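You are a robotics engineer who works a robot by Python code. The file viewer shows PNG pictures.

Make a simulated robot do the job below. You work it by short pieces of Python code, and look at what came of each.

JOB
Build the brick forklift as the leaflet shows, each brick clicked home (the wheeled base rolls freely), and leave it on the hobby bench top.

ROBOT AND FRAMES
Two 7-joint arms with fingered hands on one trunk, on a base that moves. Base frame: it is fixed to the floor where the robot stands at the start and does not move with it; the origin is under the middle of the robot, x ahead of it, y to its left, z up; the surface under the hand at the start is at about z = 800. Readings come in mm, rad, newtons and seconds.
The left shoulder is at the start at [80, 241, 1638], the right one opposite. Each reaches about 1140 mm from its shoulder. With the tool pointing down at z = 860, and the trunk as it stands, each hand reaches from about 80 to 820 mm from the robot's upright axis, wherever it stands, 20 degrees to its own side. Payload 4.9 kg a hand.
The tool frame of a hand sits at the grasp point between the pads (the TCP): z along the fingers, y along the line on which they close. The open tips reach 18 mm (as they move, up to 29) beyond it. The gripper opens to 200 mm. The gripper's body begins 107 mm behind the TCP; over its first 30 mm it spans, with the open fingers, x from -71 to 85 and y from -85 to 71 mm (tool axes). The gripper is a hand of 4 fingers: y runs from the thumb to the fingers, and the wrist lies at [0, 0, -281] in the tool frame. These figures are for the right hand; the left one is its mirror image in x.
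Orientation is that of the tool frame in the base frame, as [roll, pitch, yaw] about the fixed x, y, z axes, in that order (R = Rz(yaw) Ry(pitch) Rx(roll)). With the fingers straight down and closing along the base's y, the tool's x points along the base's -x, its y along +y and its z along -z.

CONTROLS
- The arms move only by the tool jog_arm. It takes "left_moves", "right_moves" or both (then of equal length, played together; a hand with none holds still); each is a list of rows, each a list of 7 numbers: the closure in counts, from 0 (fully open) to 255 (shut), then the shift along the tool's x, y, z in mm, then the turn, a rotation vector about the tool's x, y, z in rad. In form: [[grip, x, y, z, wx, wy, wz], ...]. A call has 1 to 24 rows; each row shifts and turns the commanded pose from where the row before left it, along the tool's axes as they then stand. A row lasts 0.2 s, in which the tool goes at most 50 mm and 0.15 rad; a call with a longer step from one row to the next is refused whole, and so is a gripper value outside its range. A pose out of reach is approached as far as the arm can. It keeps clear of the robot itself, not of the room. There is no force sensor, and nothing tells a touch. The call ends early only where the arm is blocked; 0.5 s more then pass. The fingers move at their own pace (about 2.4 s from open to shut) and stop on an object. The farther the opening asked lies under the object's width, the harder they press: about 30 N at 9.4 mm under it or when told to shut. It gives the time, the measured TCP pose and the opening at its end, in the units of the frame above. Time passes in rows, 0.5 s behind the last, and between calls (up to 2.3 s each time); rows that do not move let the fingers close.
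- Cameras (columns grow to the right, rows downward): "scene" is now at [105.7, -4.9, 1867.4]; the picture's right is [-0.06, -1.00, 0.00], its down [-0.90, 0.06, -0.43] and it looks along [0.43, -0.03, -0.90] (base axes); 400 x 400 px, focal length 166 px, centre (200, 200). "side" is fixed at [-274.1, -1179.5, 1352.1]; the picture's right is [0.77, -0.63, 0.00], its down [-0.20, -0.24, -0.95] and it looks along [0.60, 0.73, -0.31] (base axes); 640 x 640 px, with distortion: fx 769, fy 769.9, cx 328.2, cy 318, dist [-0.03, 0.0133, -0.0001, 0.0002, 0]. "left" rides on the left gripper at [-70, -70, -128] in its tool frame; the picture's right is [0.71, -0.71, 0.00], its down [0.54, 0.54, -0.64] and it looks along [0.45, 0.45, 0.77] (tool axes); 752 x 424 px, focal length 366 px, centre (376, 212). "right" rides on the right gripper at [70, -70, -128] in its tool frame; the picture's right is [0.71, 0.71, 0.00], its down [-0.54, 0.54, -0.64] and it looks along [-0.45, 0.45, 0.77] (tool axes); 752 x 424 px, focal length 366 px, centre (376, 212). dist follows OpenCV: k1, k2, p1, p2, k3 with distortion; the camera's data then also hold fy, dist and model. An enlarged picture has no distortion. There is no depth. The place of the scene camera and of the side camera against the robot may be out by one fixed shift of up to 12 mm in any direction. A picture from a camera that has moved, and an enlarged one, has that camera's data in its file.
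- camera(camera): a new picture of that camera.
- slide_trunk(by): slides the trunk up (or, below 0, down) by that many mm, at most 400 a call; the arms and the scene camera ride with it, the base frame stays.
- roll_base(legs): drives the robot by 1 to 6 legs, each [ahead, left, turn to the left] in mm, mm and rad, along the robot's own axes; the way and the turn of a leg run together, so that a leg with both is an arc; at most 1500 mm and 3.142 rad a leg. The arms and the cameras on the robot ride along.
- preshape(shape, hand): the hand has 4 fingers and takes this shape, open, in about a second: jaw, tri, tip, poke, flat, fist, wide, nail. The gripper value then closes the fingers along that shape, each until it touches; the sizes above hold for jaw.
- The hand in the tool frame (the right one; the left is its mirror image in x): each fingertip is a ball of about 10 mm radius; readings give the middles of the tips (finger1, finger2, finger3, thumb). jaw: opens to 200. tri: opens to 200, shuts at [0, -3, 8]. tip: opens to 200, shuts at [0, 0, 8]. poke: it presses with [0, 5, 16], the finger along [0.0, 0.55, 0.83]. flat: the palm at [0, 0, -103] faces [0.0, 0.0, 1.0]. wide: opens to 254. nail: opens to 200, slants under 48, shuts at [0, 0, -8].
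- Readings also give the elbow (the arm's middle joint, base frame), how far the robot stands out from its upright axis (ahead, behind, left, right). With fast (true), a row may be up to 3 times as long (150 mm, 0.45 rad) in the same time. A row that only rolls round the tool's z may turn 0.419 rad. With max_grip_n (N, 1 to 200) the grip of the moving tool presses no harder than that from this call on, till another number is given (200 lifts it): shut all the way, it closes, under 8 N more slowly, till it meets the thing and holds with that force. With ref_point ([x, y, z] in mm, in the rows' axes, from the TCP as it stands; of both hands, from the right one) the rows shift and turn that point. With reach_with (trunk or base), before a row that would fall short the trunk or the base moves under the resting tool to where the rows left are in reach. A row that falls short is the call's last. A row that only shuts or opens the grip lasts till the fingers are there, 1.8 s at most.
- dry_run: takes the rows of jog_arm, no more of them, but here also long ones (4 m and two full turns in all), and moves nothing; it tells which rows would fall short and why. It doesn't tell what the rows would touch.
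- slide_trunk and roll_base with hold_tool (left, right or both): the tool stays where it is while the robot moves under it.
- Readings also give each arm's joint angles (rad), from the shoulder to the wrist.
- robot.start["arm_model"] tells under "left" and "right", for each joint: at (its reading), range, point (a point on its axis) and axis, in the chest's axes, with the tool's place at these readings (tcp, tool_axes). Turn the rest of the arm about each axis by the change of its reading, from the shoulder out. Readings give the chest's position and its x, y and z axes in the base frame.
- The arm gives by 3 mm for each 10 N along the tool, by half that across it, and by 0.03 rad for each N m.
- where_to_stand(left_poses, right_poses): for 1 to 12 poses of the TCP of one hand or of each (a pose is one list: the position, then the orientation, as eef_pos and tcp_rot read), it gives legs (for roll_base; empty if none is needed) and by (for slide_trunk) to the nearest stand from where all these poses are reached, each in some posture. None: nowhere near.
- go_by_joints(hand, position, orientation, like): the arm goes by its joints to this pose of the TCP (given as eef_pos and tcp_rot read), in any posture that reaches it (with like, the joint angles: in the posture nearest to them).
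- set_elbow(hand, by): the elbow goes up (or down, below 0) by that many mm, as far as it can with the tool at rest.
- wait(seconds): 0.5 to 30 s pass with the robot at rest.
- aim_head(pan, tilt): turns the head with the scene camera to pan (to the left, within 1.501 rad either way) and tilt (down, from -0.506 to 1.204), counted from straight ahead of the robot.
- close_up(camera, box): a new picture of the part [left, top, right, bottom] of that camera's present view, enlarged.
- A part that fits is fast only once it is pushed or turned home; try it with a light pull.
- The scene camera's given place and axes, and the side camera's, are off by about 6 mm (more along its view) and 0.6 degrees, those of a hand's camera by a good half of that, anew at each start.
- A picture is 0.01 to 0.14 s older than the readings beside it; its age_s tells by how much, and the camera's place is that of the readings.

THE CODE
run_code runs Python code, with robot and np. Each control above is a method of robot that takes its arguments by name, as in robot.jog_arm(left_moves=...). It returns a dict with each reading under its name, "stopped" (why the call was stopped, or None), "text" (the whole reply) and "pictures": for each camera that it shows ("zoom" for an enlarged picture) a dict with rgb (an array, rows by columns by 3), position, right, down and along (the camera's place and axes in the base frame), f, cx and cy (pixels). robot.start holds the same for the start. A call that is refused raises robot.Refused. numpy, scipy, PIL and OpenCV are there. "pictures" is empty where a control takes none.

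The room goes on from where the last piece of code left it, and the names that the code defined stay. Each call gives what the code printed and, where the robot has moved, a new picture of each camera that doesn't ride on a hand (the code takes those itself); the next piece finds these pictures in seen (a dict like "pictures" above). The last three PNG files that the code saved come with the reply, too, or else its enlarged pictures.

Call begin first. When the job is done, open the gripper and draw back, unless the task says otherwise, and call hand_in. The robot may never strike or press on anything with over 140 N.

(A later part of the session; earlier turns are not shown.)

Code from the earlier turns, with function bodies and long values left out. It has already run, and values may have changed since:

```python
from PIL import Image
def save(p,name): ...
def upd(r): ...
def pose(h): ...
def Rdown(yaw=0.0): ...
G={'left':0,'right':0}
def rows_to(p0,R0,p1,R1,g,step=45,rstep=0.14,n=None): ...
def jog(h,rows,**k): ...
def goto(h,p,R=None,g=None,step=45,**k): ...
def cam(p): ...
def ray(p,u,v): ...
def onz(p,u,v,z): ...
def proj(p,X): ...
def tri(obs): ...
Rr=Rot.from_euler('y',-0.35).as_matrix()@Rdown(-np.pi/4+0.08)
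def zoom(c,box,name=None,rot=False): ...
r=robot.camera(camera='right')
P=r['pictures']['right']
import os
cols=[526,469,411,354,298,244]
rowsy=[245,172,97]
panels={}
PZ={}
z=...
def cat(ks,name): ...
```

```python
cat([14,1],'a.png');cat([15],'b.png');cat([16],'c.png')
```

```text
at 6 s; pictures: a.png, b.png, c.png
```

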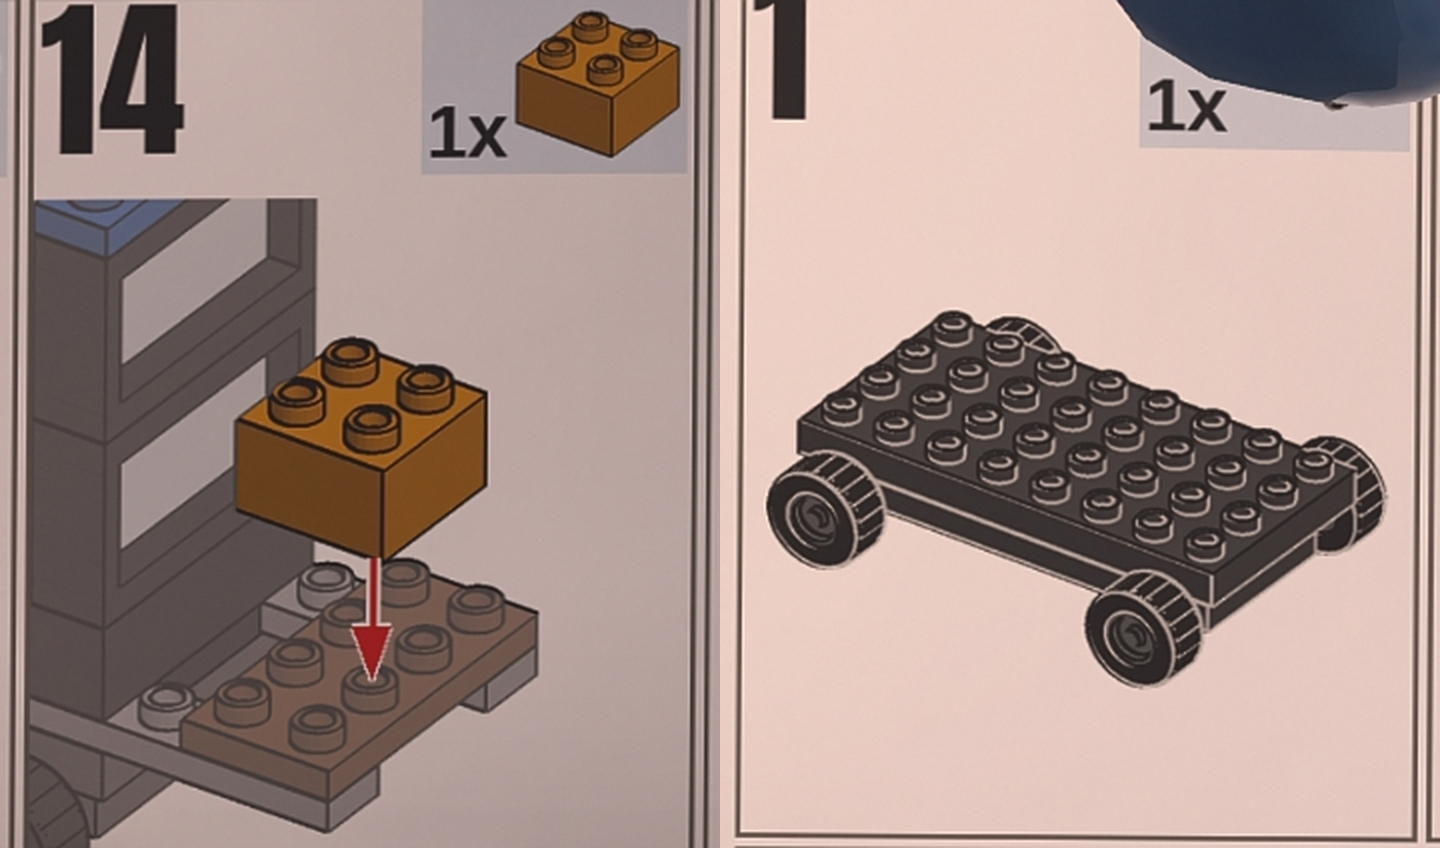

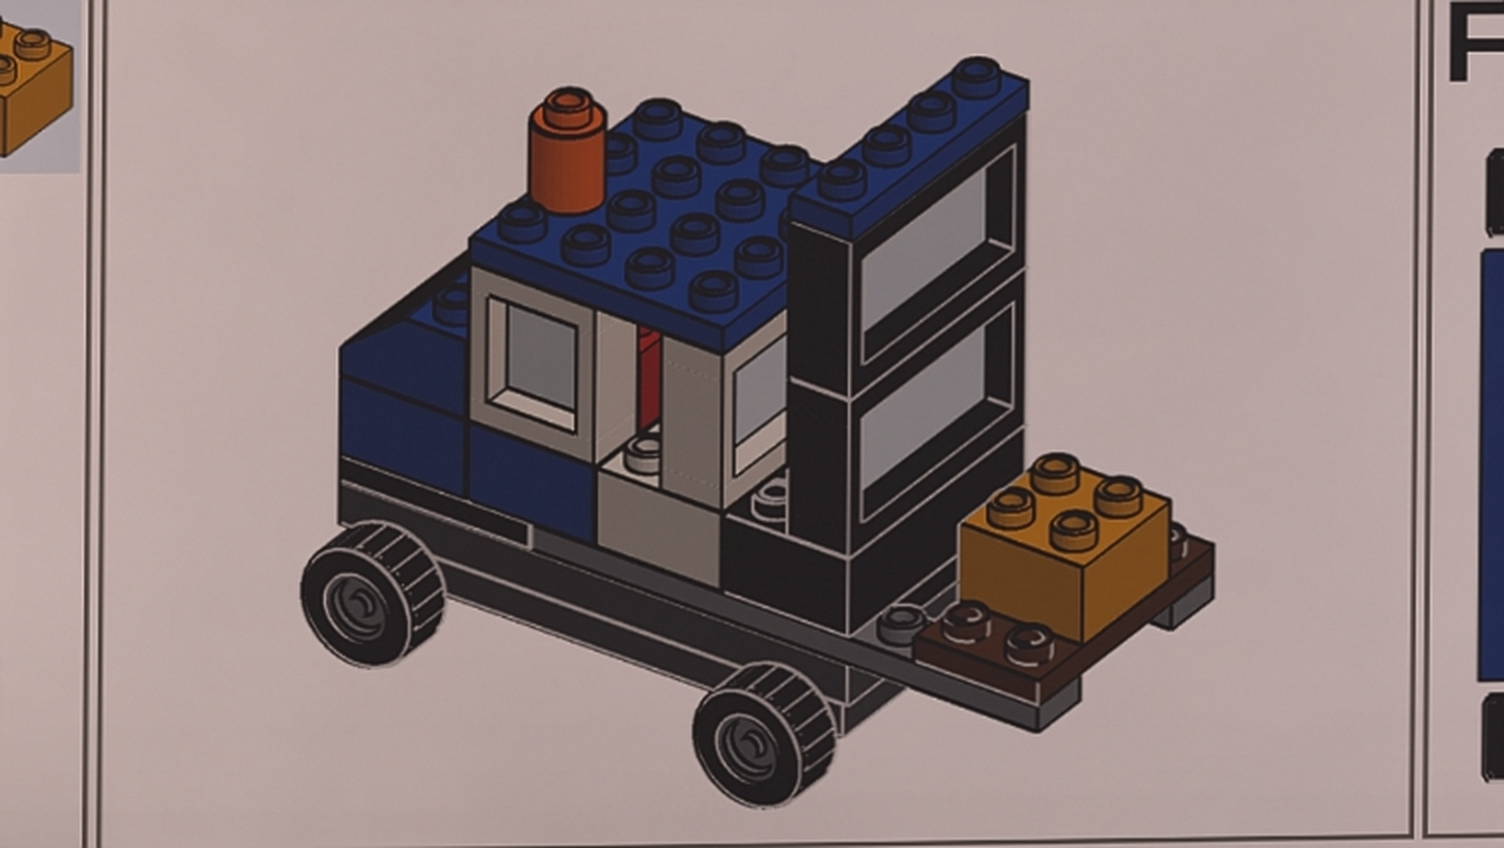

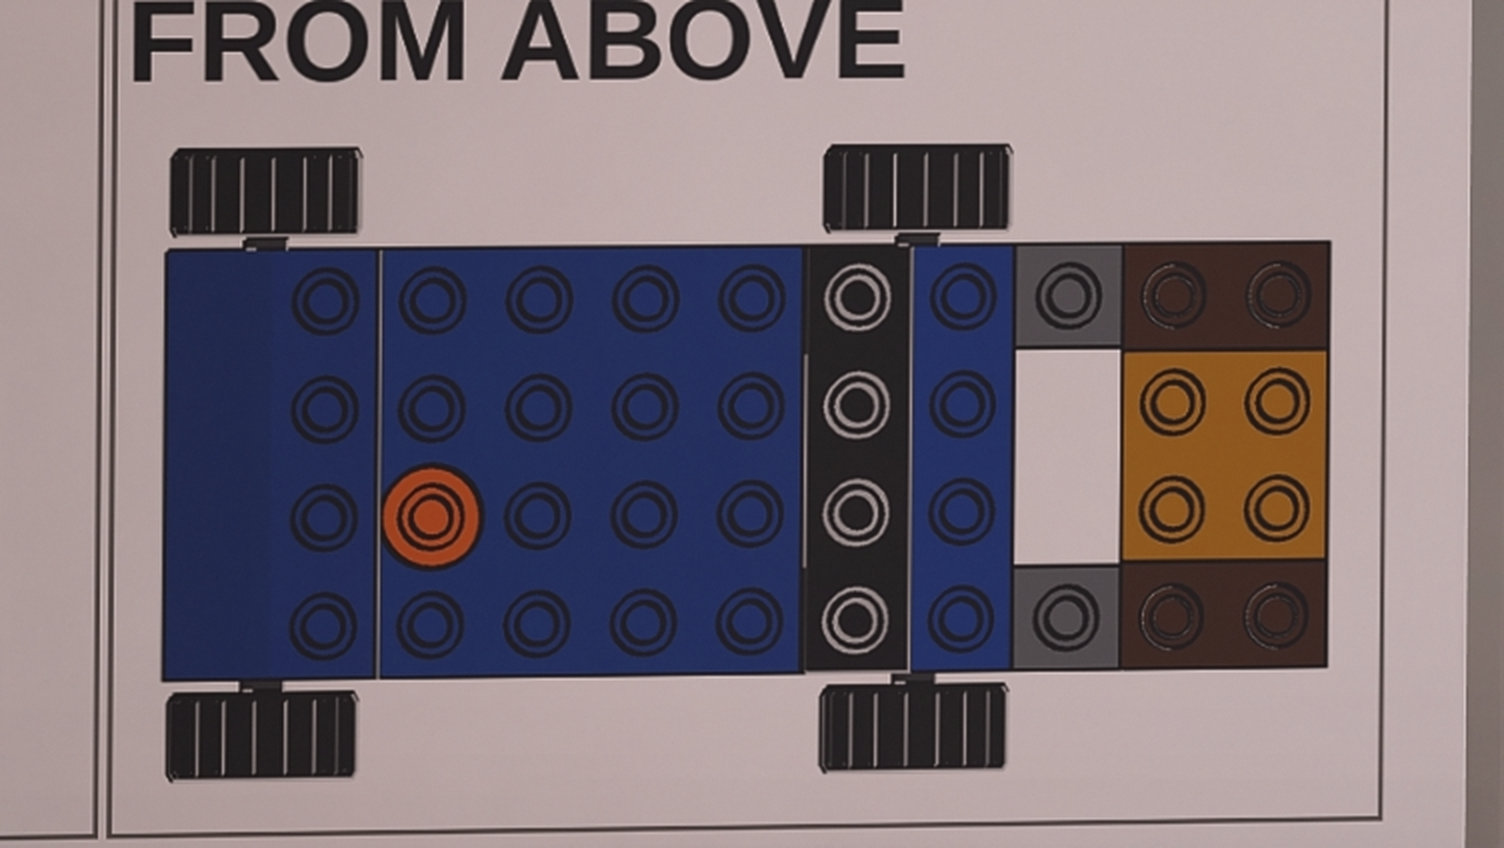

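```python
r=goto('right',[500,-300,980.],Rdown(-0.9))
r=upd(robot.preshape(shape='tip',hand='right')); print(r['right_fingertips'],r['right_opening'])
for g in [128,200,230,255]:
    G['right']=g
    r=jog('right',[[g,0,0,0,0,0,0]]); print(g,r['time'],r['right_opening'],r['right_fingertips'],r['right_eef_pos'])
    if g==200:
        u,v=proj(seen['side'],r['right_eef_pos'])[0]
        zoom('side',[u-110,v-150,u+110,v+70],'a.png')
        save(robot.camera(camera='right')['pictures']['right'],'b.png')
zoom('side',[u-55,v-70,u+55,v+40],'c.png')
```

```text
[[143.9, 0.2, -11.6], [0.0, 109.3, 7.3], [-143.3, 0.0, -12.6], [0.2, -110.0, 8.3]] 199.8
128 10.4 99.0 [[144.9, 0.2, -12.1], [-0.1, 57.9, 7.8], [-146.3, -0.4, -13.1], [-0.6, -61.1, 7.6]] [499.6, -300.7, 978.4]
200 12.3 42.8 [[142.9, 0.1, -10.6], [-0.2, 25.3, 5.3], [-141.6, 1.0, -10.8], [0.4, -28.2, 6.2]] [499.6, -300.7, 978.4]
230 13.8 19.2 [[145.2, 0.6, -12.7], [-0.1, 18.9, 7.7], [-145.4, 0.6, -11.8], [0.2, -19.0, 7.9]] [499.6, -300.7, 978.4]
255 15.1 0.3 [[142.1, 0.4, -10.4], [0.6, 7.7, 7.8], [-140.6, -0.6, -7.9], [0.0, -6.5, 7.7]] [499.6, -300.7, 978.4]
at 15 s; pictures: scene, side, a.png, b.png, c.png
```

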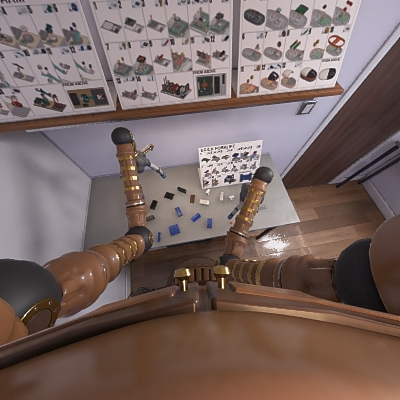

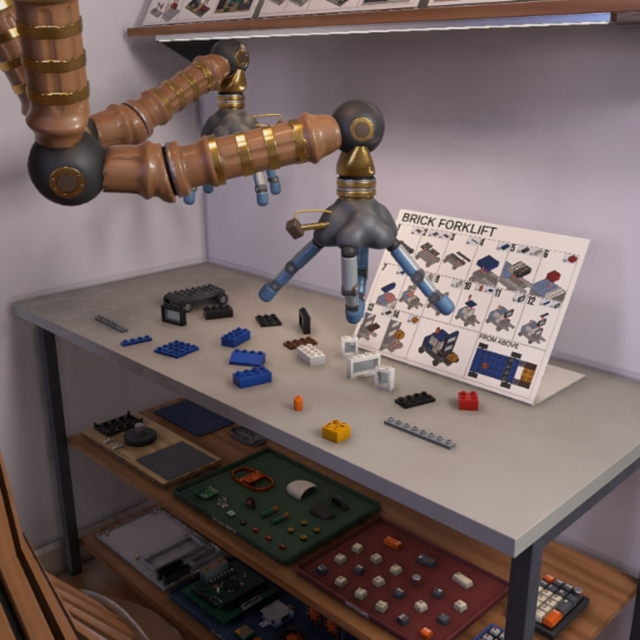

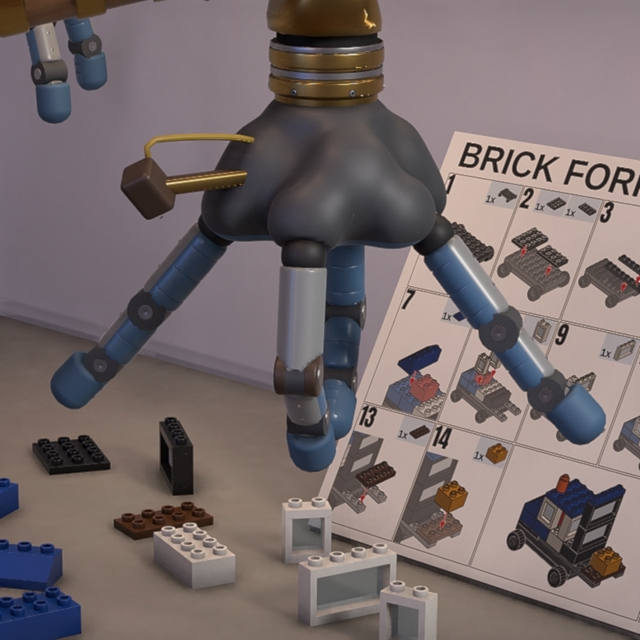

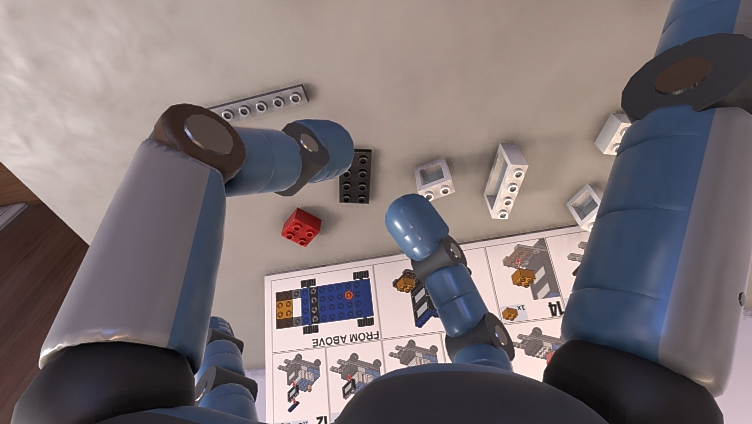

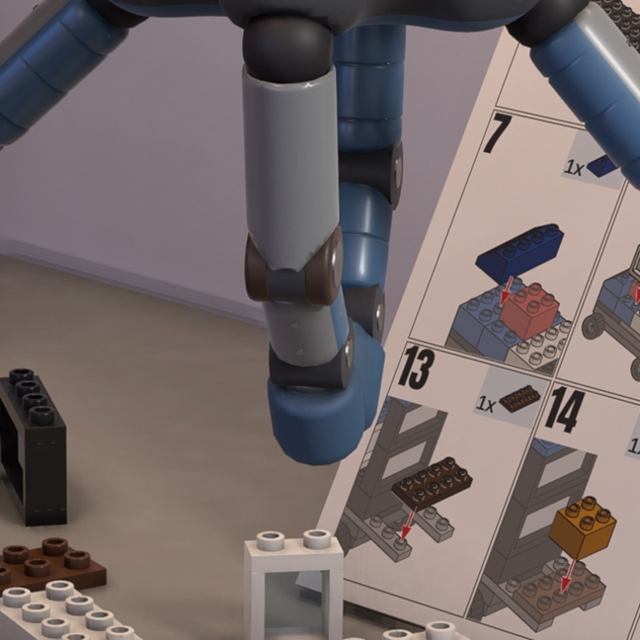

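```python
r=goto('right',[470,-330,980.],Rdown(0.88))
ims=[]
def sidecrop(h='right',w=54,dz=0,name=None):
    p,R=pose(h); u,v=proj(seen['side'],p+np.array([0,0,dz]))[0]
    return zoom('side',[u-w,v-w,u+w,v+w],name)
for g in [255,235,214,173]:
    G['right']=g
    r=jog('right',[[g,0,0,0,0,0,0]]); print(g,r['time'],r['right_opening'],r['right_fingertips'],r['right_eef_pos'])
    r=upd(robot.wait(seconds=1)); print(g,r['time'],r['right_opening'],r['right_fingertips'],r['right_eef_pos'])
    ims.append(sidecrop(dz=20)['rgb'])
Image.fromarray(np.vstack([np.hstack(ims[:2]),np.hstack(ims[2:])])).save('a.png')
```

```text
255 18.3 0.3 [[116.4, -0.2, 5.5], [0.6, 7.7, 7.8], [-115.0, -0.3, 5.8], [-0.3, -5.1, 7.3]] [468.9, -330.0, 981.4]
255 19.3 0.3 [[116.4, -0.2, 5.5], [0.6, 7.7, 7.8], [-115.0, -0.3, 5.8], [-0.3, -5.1, 7.3]] [468.9, -330.1, 981.3]
235 20.3 15.4 [[145.0, -0.3, -11.5], [0.1, 16.8, 8.4], [-145.4, -0.7, -12.5], [1.3, -16.6, 8.4]] [468.9, -330.1, 981.3]
235 21.3 15.5 [[145.0, -0.3, -11.5], [0.1, 16.8, 8.4], [-145.4, -0.7, -12.5], [1.3, -16.6, 8.4]] [468.9, -330.1, 981.3]
214 22.1 31.3 [[145.0, -0.3, -11.5], [0.5, 26.2, 8.6], [-145.4, -0.7, -12.5], [0.1, -26.4, 8.1]] [468.9, -330.1, 981.3]
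214 23.1 31.8 [[145.0, -0.3, -11.5], [0.5, 26.2, 8.6], [-145.4, -0.7, -12.5], [0.1, -26.4, 8.1]] [468.9, -330.1, 981.3]
173 24.1 62.7 [[145.0, -0.3, -11.5], [0.1, 41.0, 7.8], [-145.4, -0.7, -12.5], [-0.5, -42.0, 7.5]] [468.9, -330.1, 981.3]
173 25.1 62.7 [[145.0, -0.3, -11.5], [0.1, 41.0, 7.8], [-145.4, -0.7, -12.5], [-0.5, -42.0, 7.5]] [468.9, -330.1, 981.3]
at 25 s; pictures: scene, side, a.png
```

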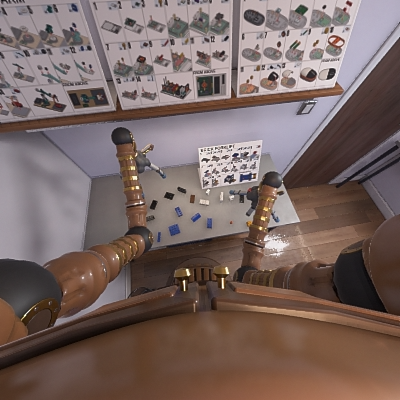

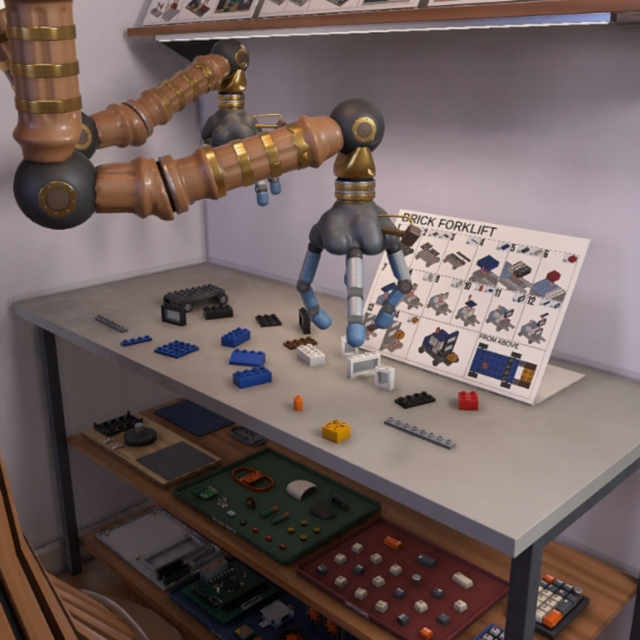

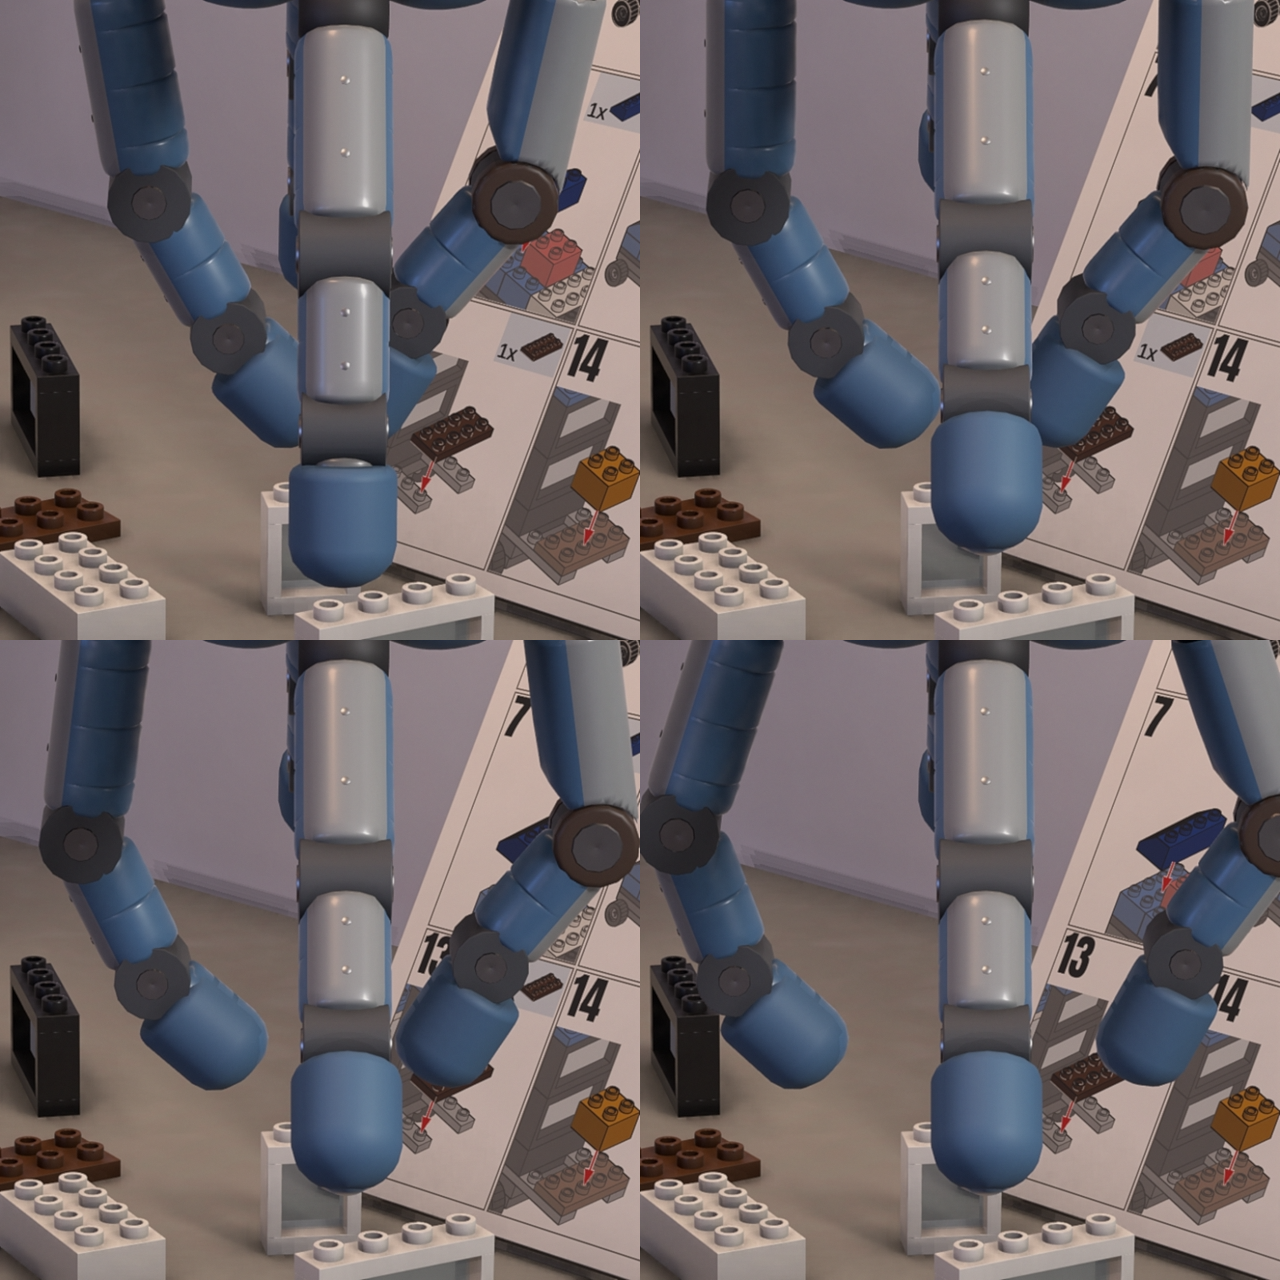

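```python
r=goto('right',[470,-330,980.],Rdown(0.6))
r=upd(robot.preshape(shape='nail',hand='right')); print(r['right_fingertips'],r['right_opening'])
ims=[]
for g in [173,200,214,235]:
    G['right']=g
    r=jog('right',[[g,0,0,0,0,0,0]]); 
    r=upd(robot.wait(seconds=0.5)); print(g,r['time'],r['right_opening'],r['right_fingertips'],r['right_eef_pos'])
    ims.append(sidecrop(dz=20)['rgb'])
Image.fromarray(np.vstack([np.hstack(ims[:2]),np.hstack(ims[2:])])).save('a.png')
save(robot.camera(camera='right')['pictures']['right'],'b.png')
```

```text
[[145.0, -0.3, -11.5], [-0.3, 109.0, 8.8], [-145.4, -0.7, -12.5], [-0.6, -107.8, 9.1]] 189.1
173 30.5 65.0 [[144.9, 0.0, -12.1], [-0.3, 41.5, 2.8], [-146.3, 0.1, -13.1], [0.4, -41.7, 2.7]] [469.6, -329.8, 979.4]
200 32.5 43.0 [[142.8, 0.2, -10.2], [0.2, 30.9, -8.3], [-146.4, -0.5, -12.8], [0.2, -30.8, -7.9]] [469.6, -329.8, 979.4]
214 34.1 32.3 [[137.4, -0.3, -5.0], [0.7, 26.2, -8.0], [-145.3, 0.3, -11.6], [0.3, -26.7, -7.2]] [469.6, -329.8, 979.4]
235 36.1 16.1 [[143.2, -0.6, -11.9], [0.6, 18.1, -8.2], [-143.4, 0.6, -10.7], [-0.1, -18.1, -7.9]] [469.6, -329.9, 979.4]
at 36 s; pictures: scene, side, a.png, b.png
```

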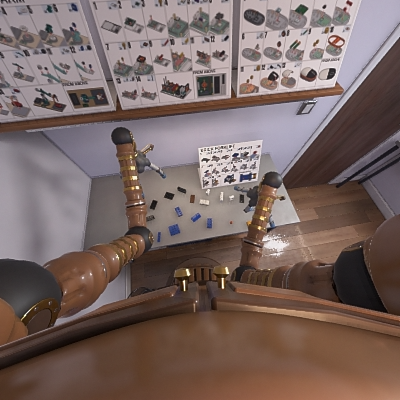

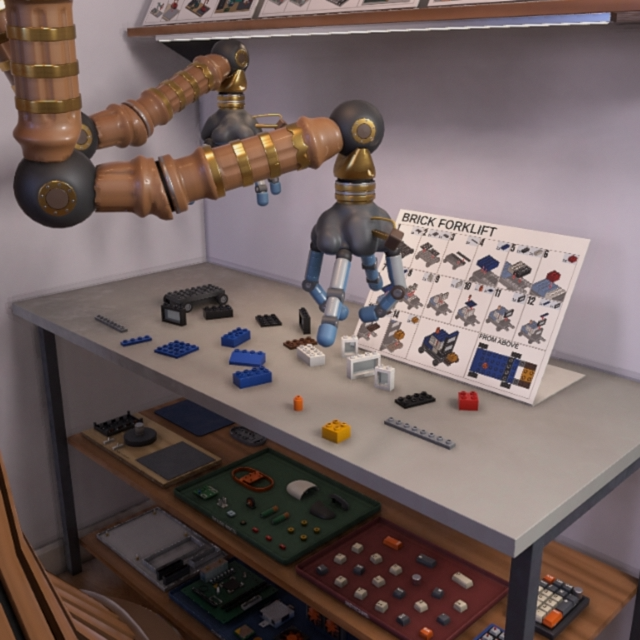

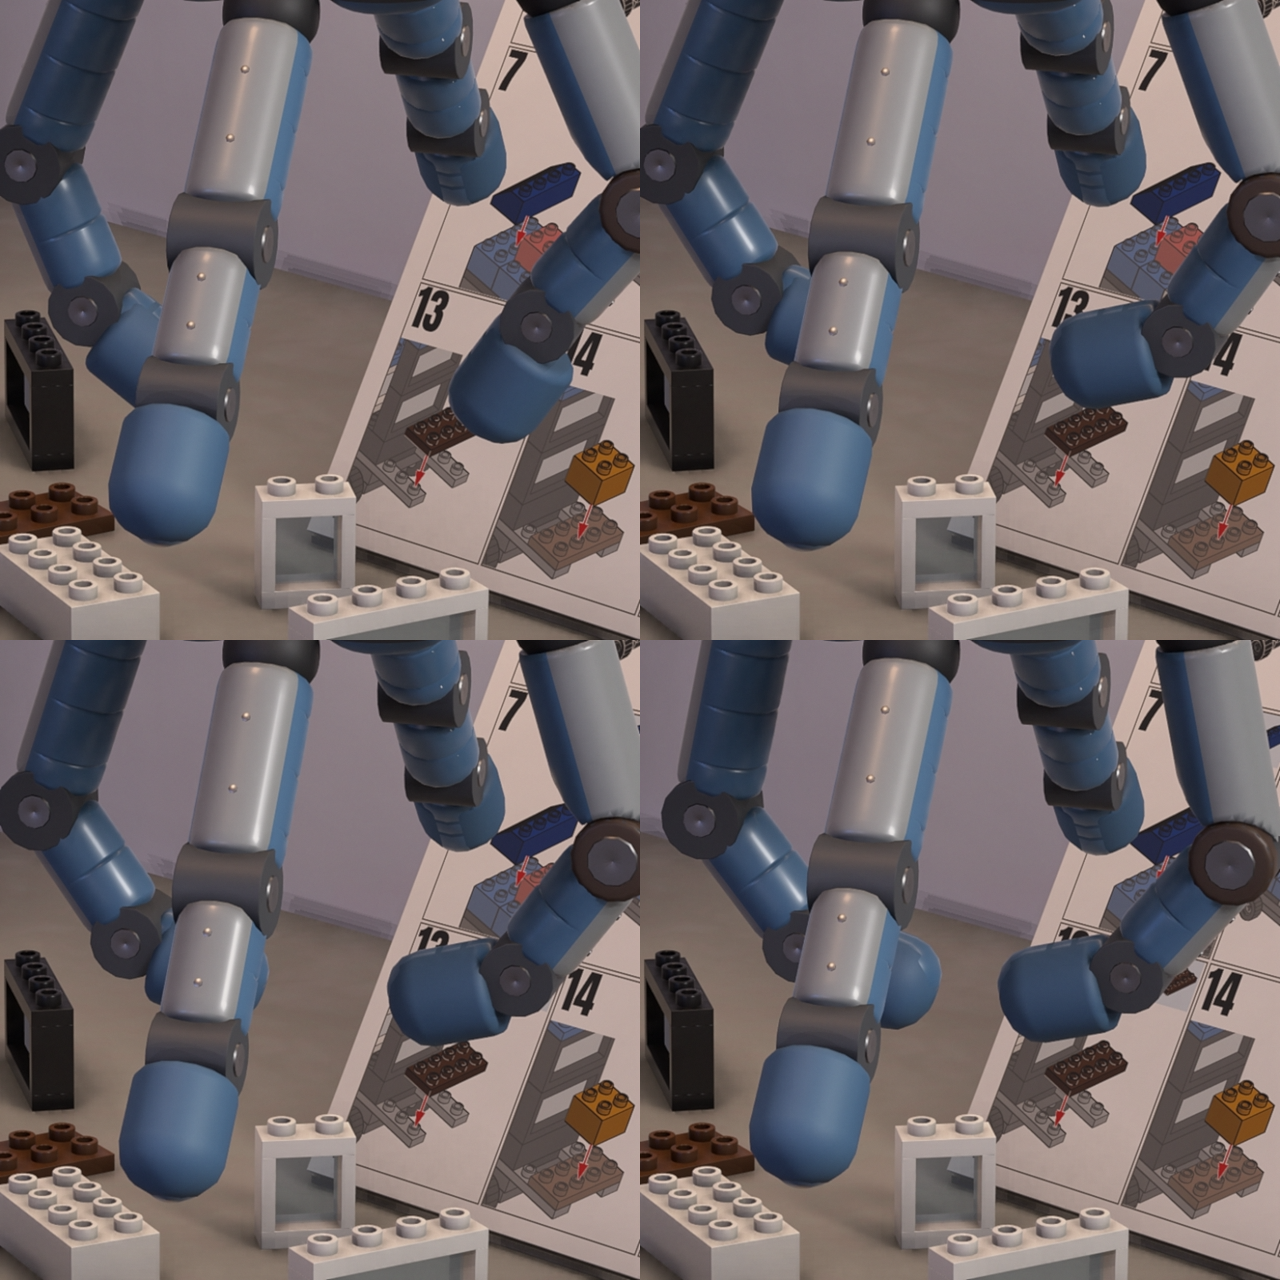

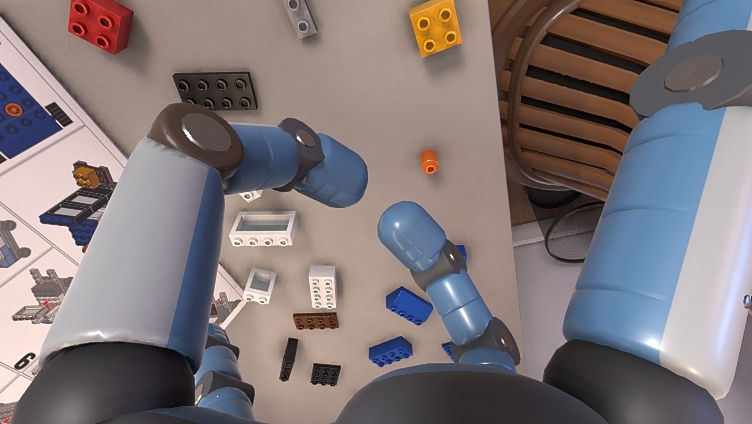

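```python
r=upd(robot.preshape(shape='tip',hand='right')); G['right']=0
r=upd(robot.preshape(shape='tip',hand='left')); G['left']=0
def snap(h,name=None):
    r=robot.camera(camera=h); p=r['pictures'][h]; p=dict(p); p['tp'],p['tR']=pose(h); p['h']=h
    if name: save(p,name)
    return p
SV=[]
for (x,y),nm in [((500,-380),'a.png'),((520,-180),'b.png'),((500,10),'c.png')]:
    r=goto('right',[x,y,1000.],Rdown(-np.pi/4)); print(r['right_eef_pos'],r['right_tcp_rot'],r['right_joint angles'],r['chest position'])
    SV.append(snap('right',nm))
p=SV[-1]; c=cam(p); print(p['tR'].T@(c['o']-p['tp'])); print((p['tR'].T@c['R']).round(4).tolist()); print(p['f'],p['cx'],p['cy'],p['age_s'], repr(p['position'].tolist()))
```

```text
[501.4, -379.7, 999.5] [-3.14, 0.001, 2.357] [1.499, -0.035, -1.157, 1.909, -0.035, -1.894, -1.141] [5.4, -0.1, 1638.1]
[519.2, -180.5, 1002.8] [-3.138, 0.001, 2.357] [1.428, -0.192, -1.414, 1.915, -0.202, -1.876, -0.866] [4.8, 0.1, 1639.4]
[501.2, 11.0, 998.2] [3.138, 0.004, 2.356] [1.398, -0.377, -1.641, 1.792, -0.387, -1.796, -0.63] [5.8, 1.9, 1638.3]
[  70.82  -69.35 -128.03]
[[0.7071, -0.5416, -0.4546], [0.7071, 0.5416, 0.4546], [0.0, -0.6429, 0.766]]
365.5 376.0 212.0 0.031 [401.4, 12.1, 1125.7]
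at 44 s; pictures: scene, side, a.png, b.png, c.png
```

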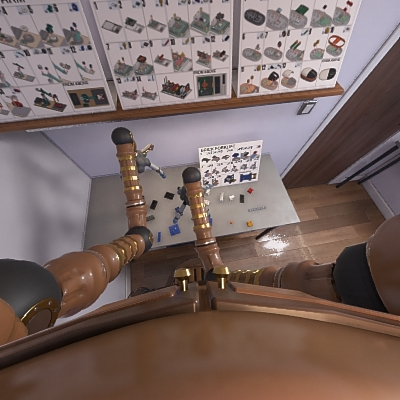

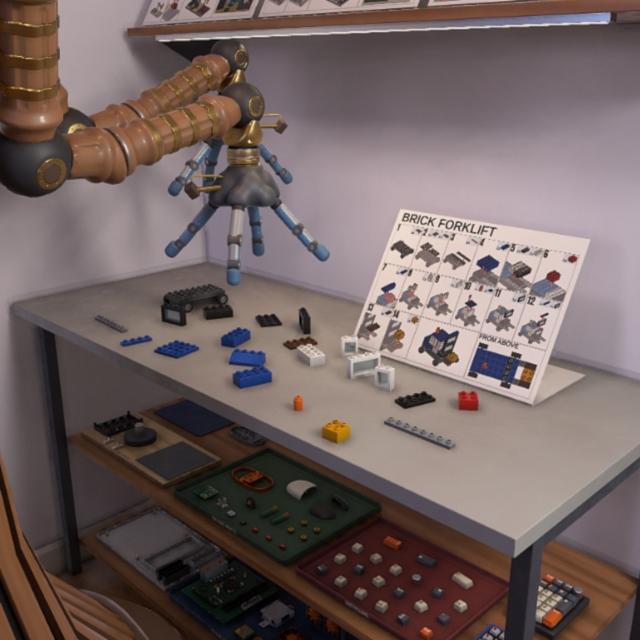

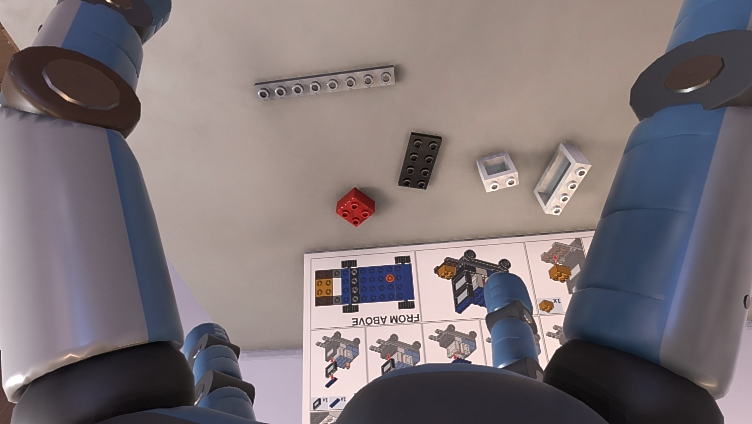

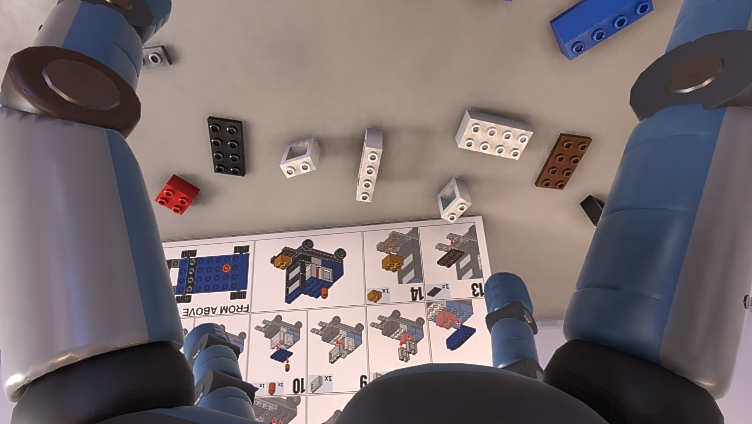

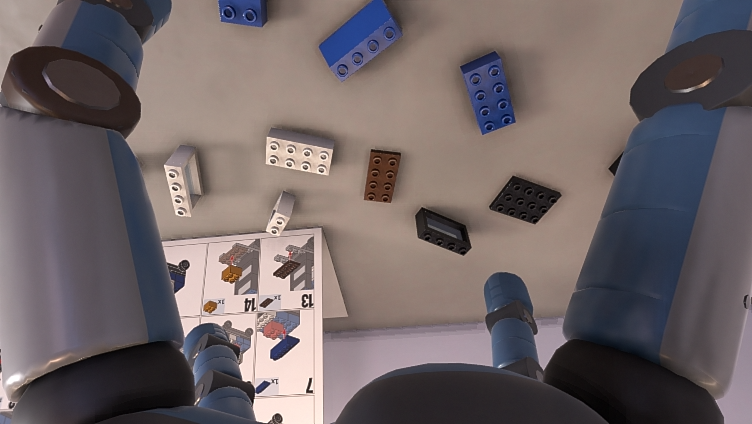

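```python
for p in SV: print(p['tR'].T@(np.array(p['position'])-p['tp']))
W=tri([(SV[1],495,138),(SV[2],299,155)]); print('white',W)
def zat(h,X,w=64,name=None,full=None):
    # zoom picture centred on world point X
    if full is None: full=snap(h)
    u,v=proj(full,X)[0]; hh=w*424/752
    u=min(max(u,w),752-w); v=min(max(v,hh),424-hh)
    z=dict(zoom(h,[u-w,v-hh,u+w,v+hh],name)); z['tp'],z['tR']=pose(h); z['h']=h
    return z
CAL=[]
for yaw,dz,nm in [(-0.785,90,'a.png'),(0.6,90,'b.png'),(-2.2,90,'c.png')]:
    r=goto('right',[W[0]-15,W[1],W[2]+dz],Rdown(yaw)); print(r['right_eef_pos'],r['right_tcp_rot'],r['right_joint angles'])
    z=zat('right',W,80,nm); CAL.append(z)
    print({k:np.round(v,4).tolist() for k,v in z.items() if k not in('rgb','h','tR')})
```

```text
[  70.71  -67.54 -130.26]
[  71.27  -68.93 -129.62]
[  70.82  -69.35 -128.03]
white [592.07 -63.74 815.43]
[576.1, -64.3, 905.8] [-3.14, -0.002, 2.357] [1.789, -0.403, -1.751, 1.489, -0.394, -1.564, -0.808]
{'position': [478.6, -62.8, 1035.2], 'right': [-0.0009, 1.0, -0.0008], 'down': [0.7678, 0.0011, 0.6407], 'along': [0.6407, -0.0, -0.7678], 'f': 1718.0, 'cx': 380.7, 'cy': 592.7, 'age_s': 0.046, 'tp': [576.1, -64.3, 905.8]}
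[578.2, -62.9, 907.9] [-3.139, -0.005, -2.539] [1.796, -0.412, -1.752, 1.482, -0.408, -1.56, -2.196]
{'position': [559.1, -158.5, 1035.7], 'right': [-0.9831, 0.1829, 0.0016], 'down': [0.1417, 0.7562, 0.6389], 'along': [0.1157, 0.6284, -0.7693], 'f': 1718.0, 'cx': 488.8, 'cy': 686.7, 'age_s': 0.026, 'tp': [578.2, -62.9, 907.9]}
[575.0, -63.2, 904.2] [-3.138, -0.005, 0.936] [1.82, -0.798, -1.3, 1.489, -0.785, -1.319, 0.251]
{'position': [561.3, 34.4, 1032.3], 'right': [0.9884, 0.1522, 0.0002], 'down': [0.1168, -0.7598, 0.6395], 'along': [0.0974, -0.6321, -0.7688], 'f': 1703.1, 'cx': 264.2, 'cy': 657.0, 'age_s': 0.022, 'tp': [575.0, -63.2, 904.2]}
at 53 s; pictures: scene, side, a.png, b.png, c.png
```

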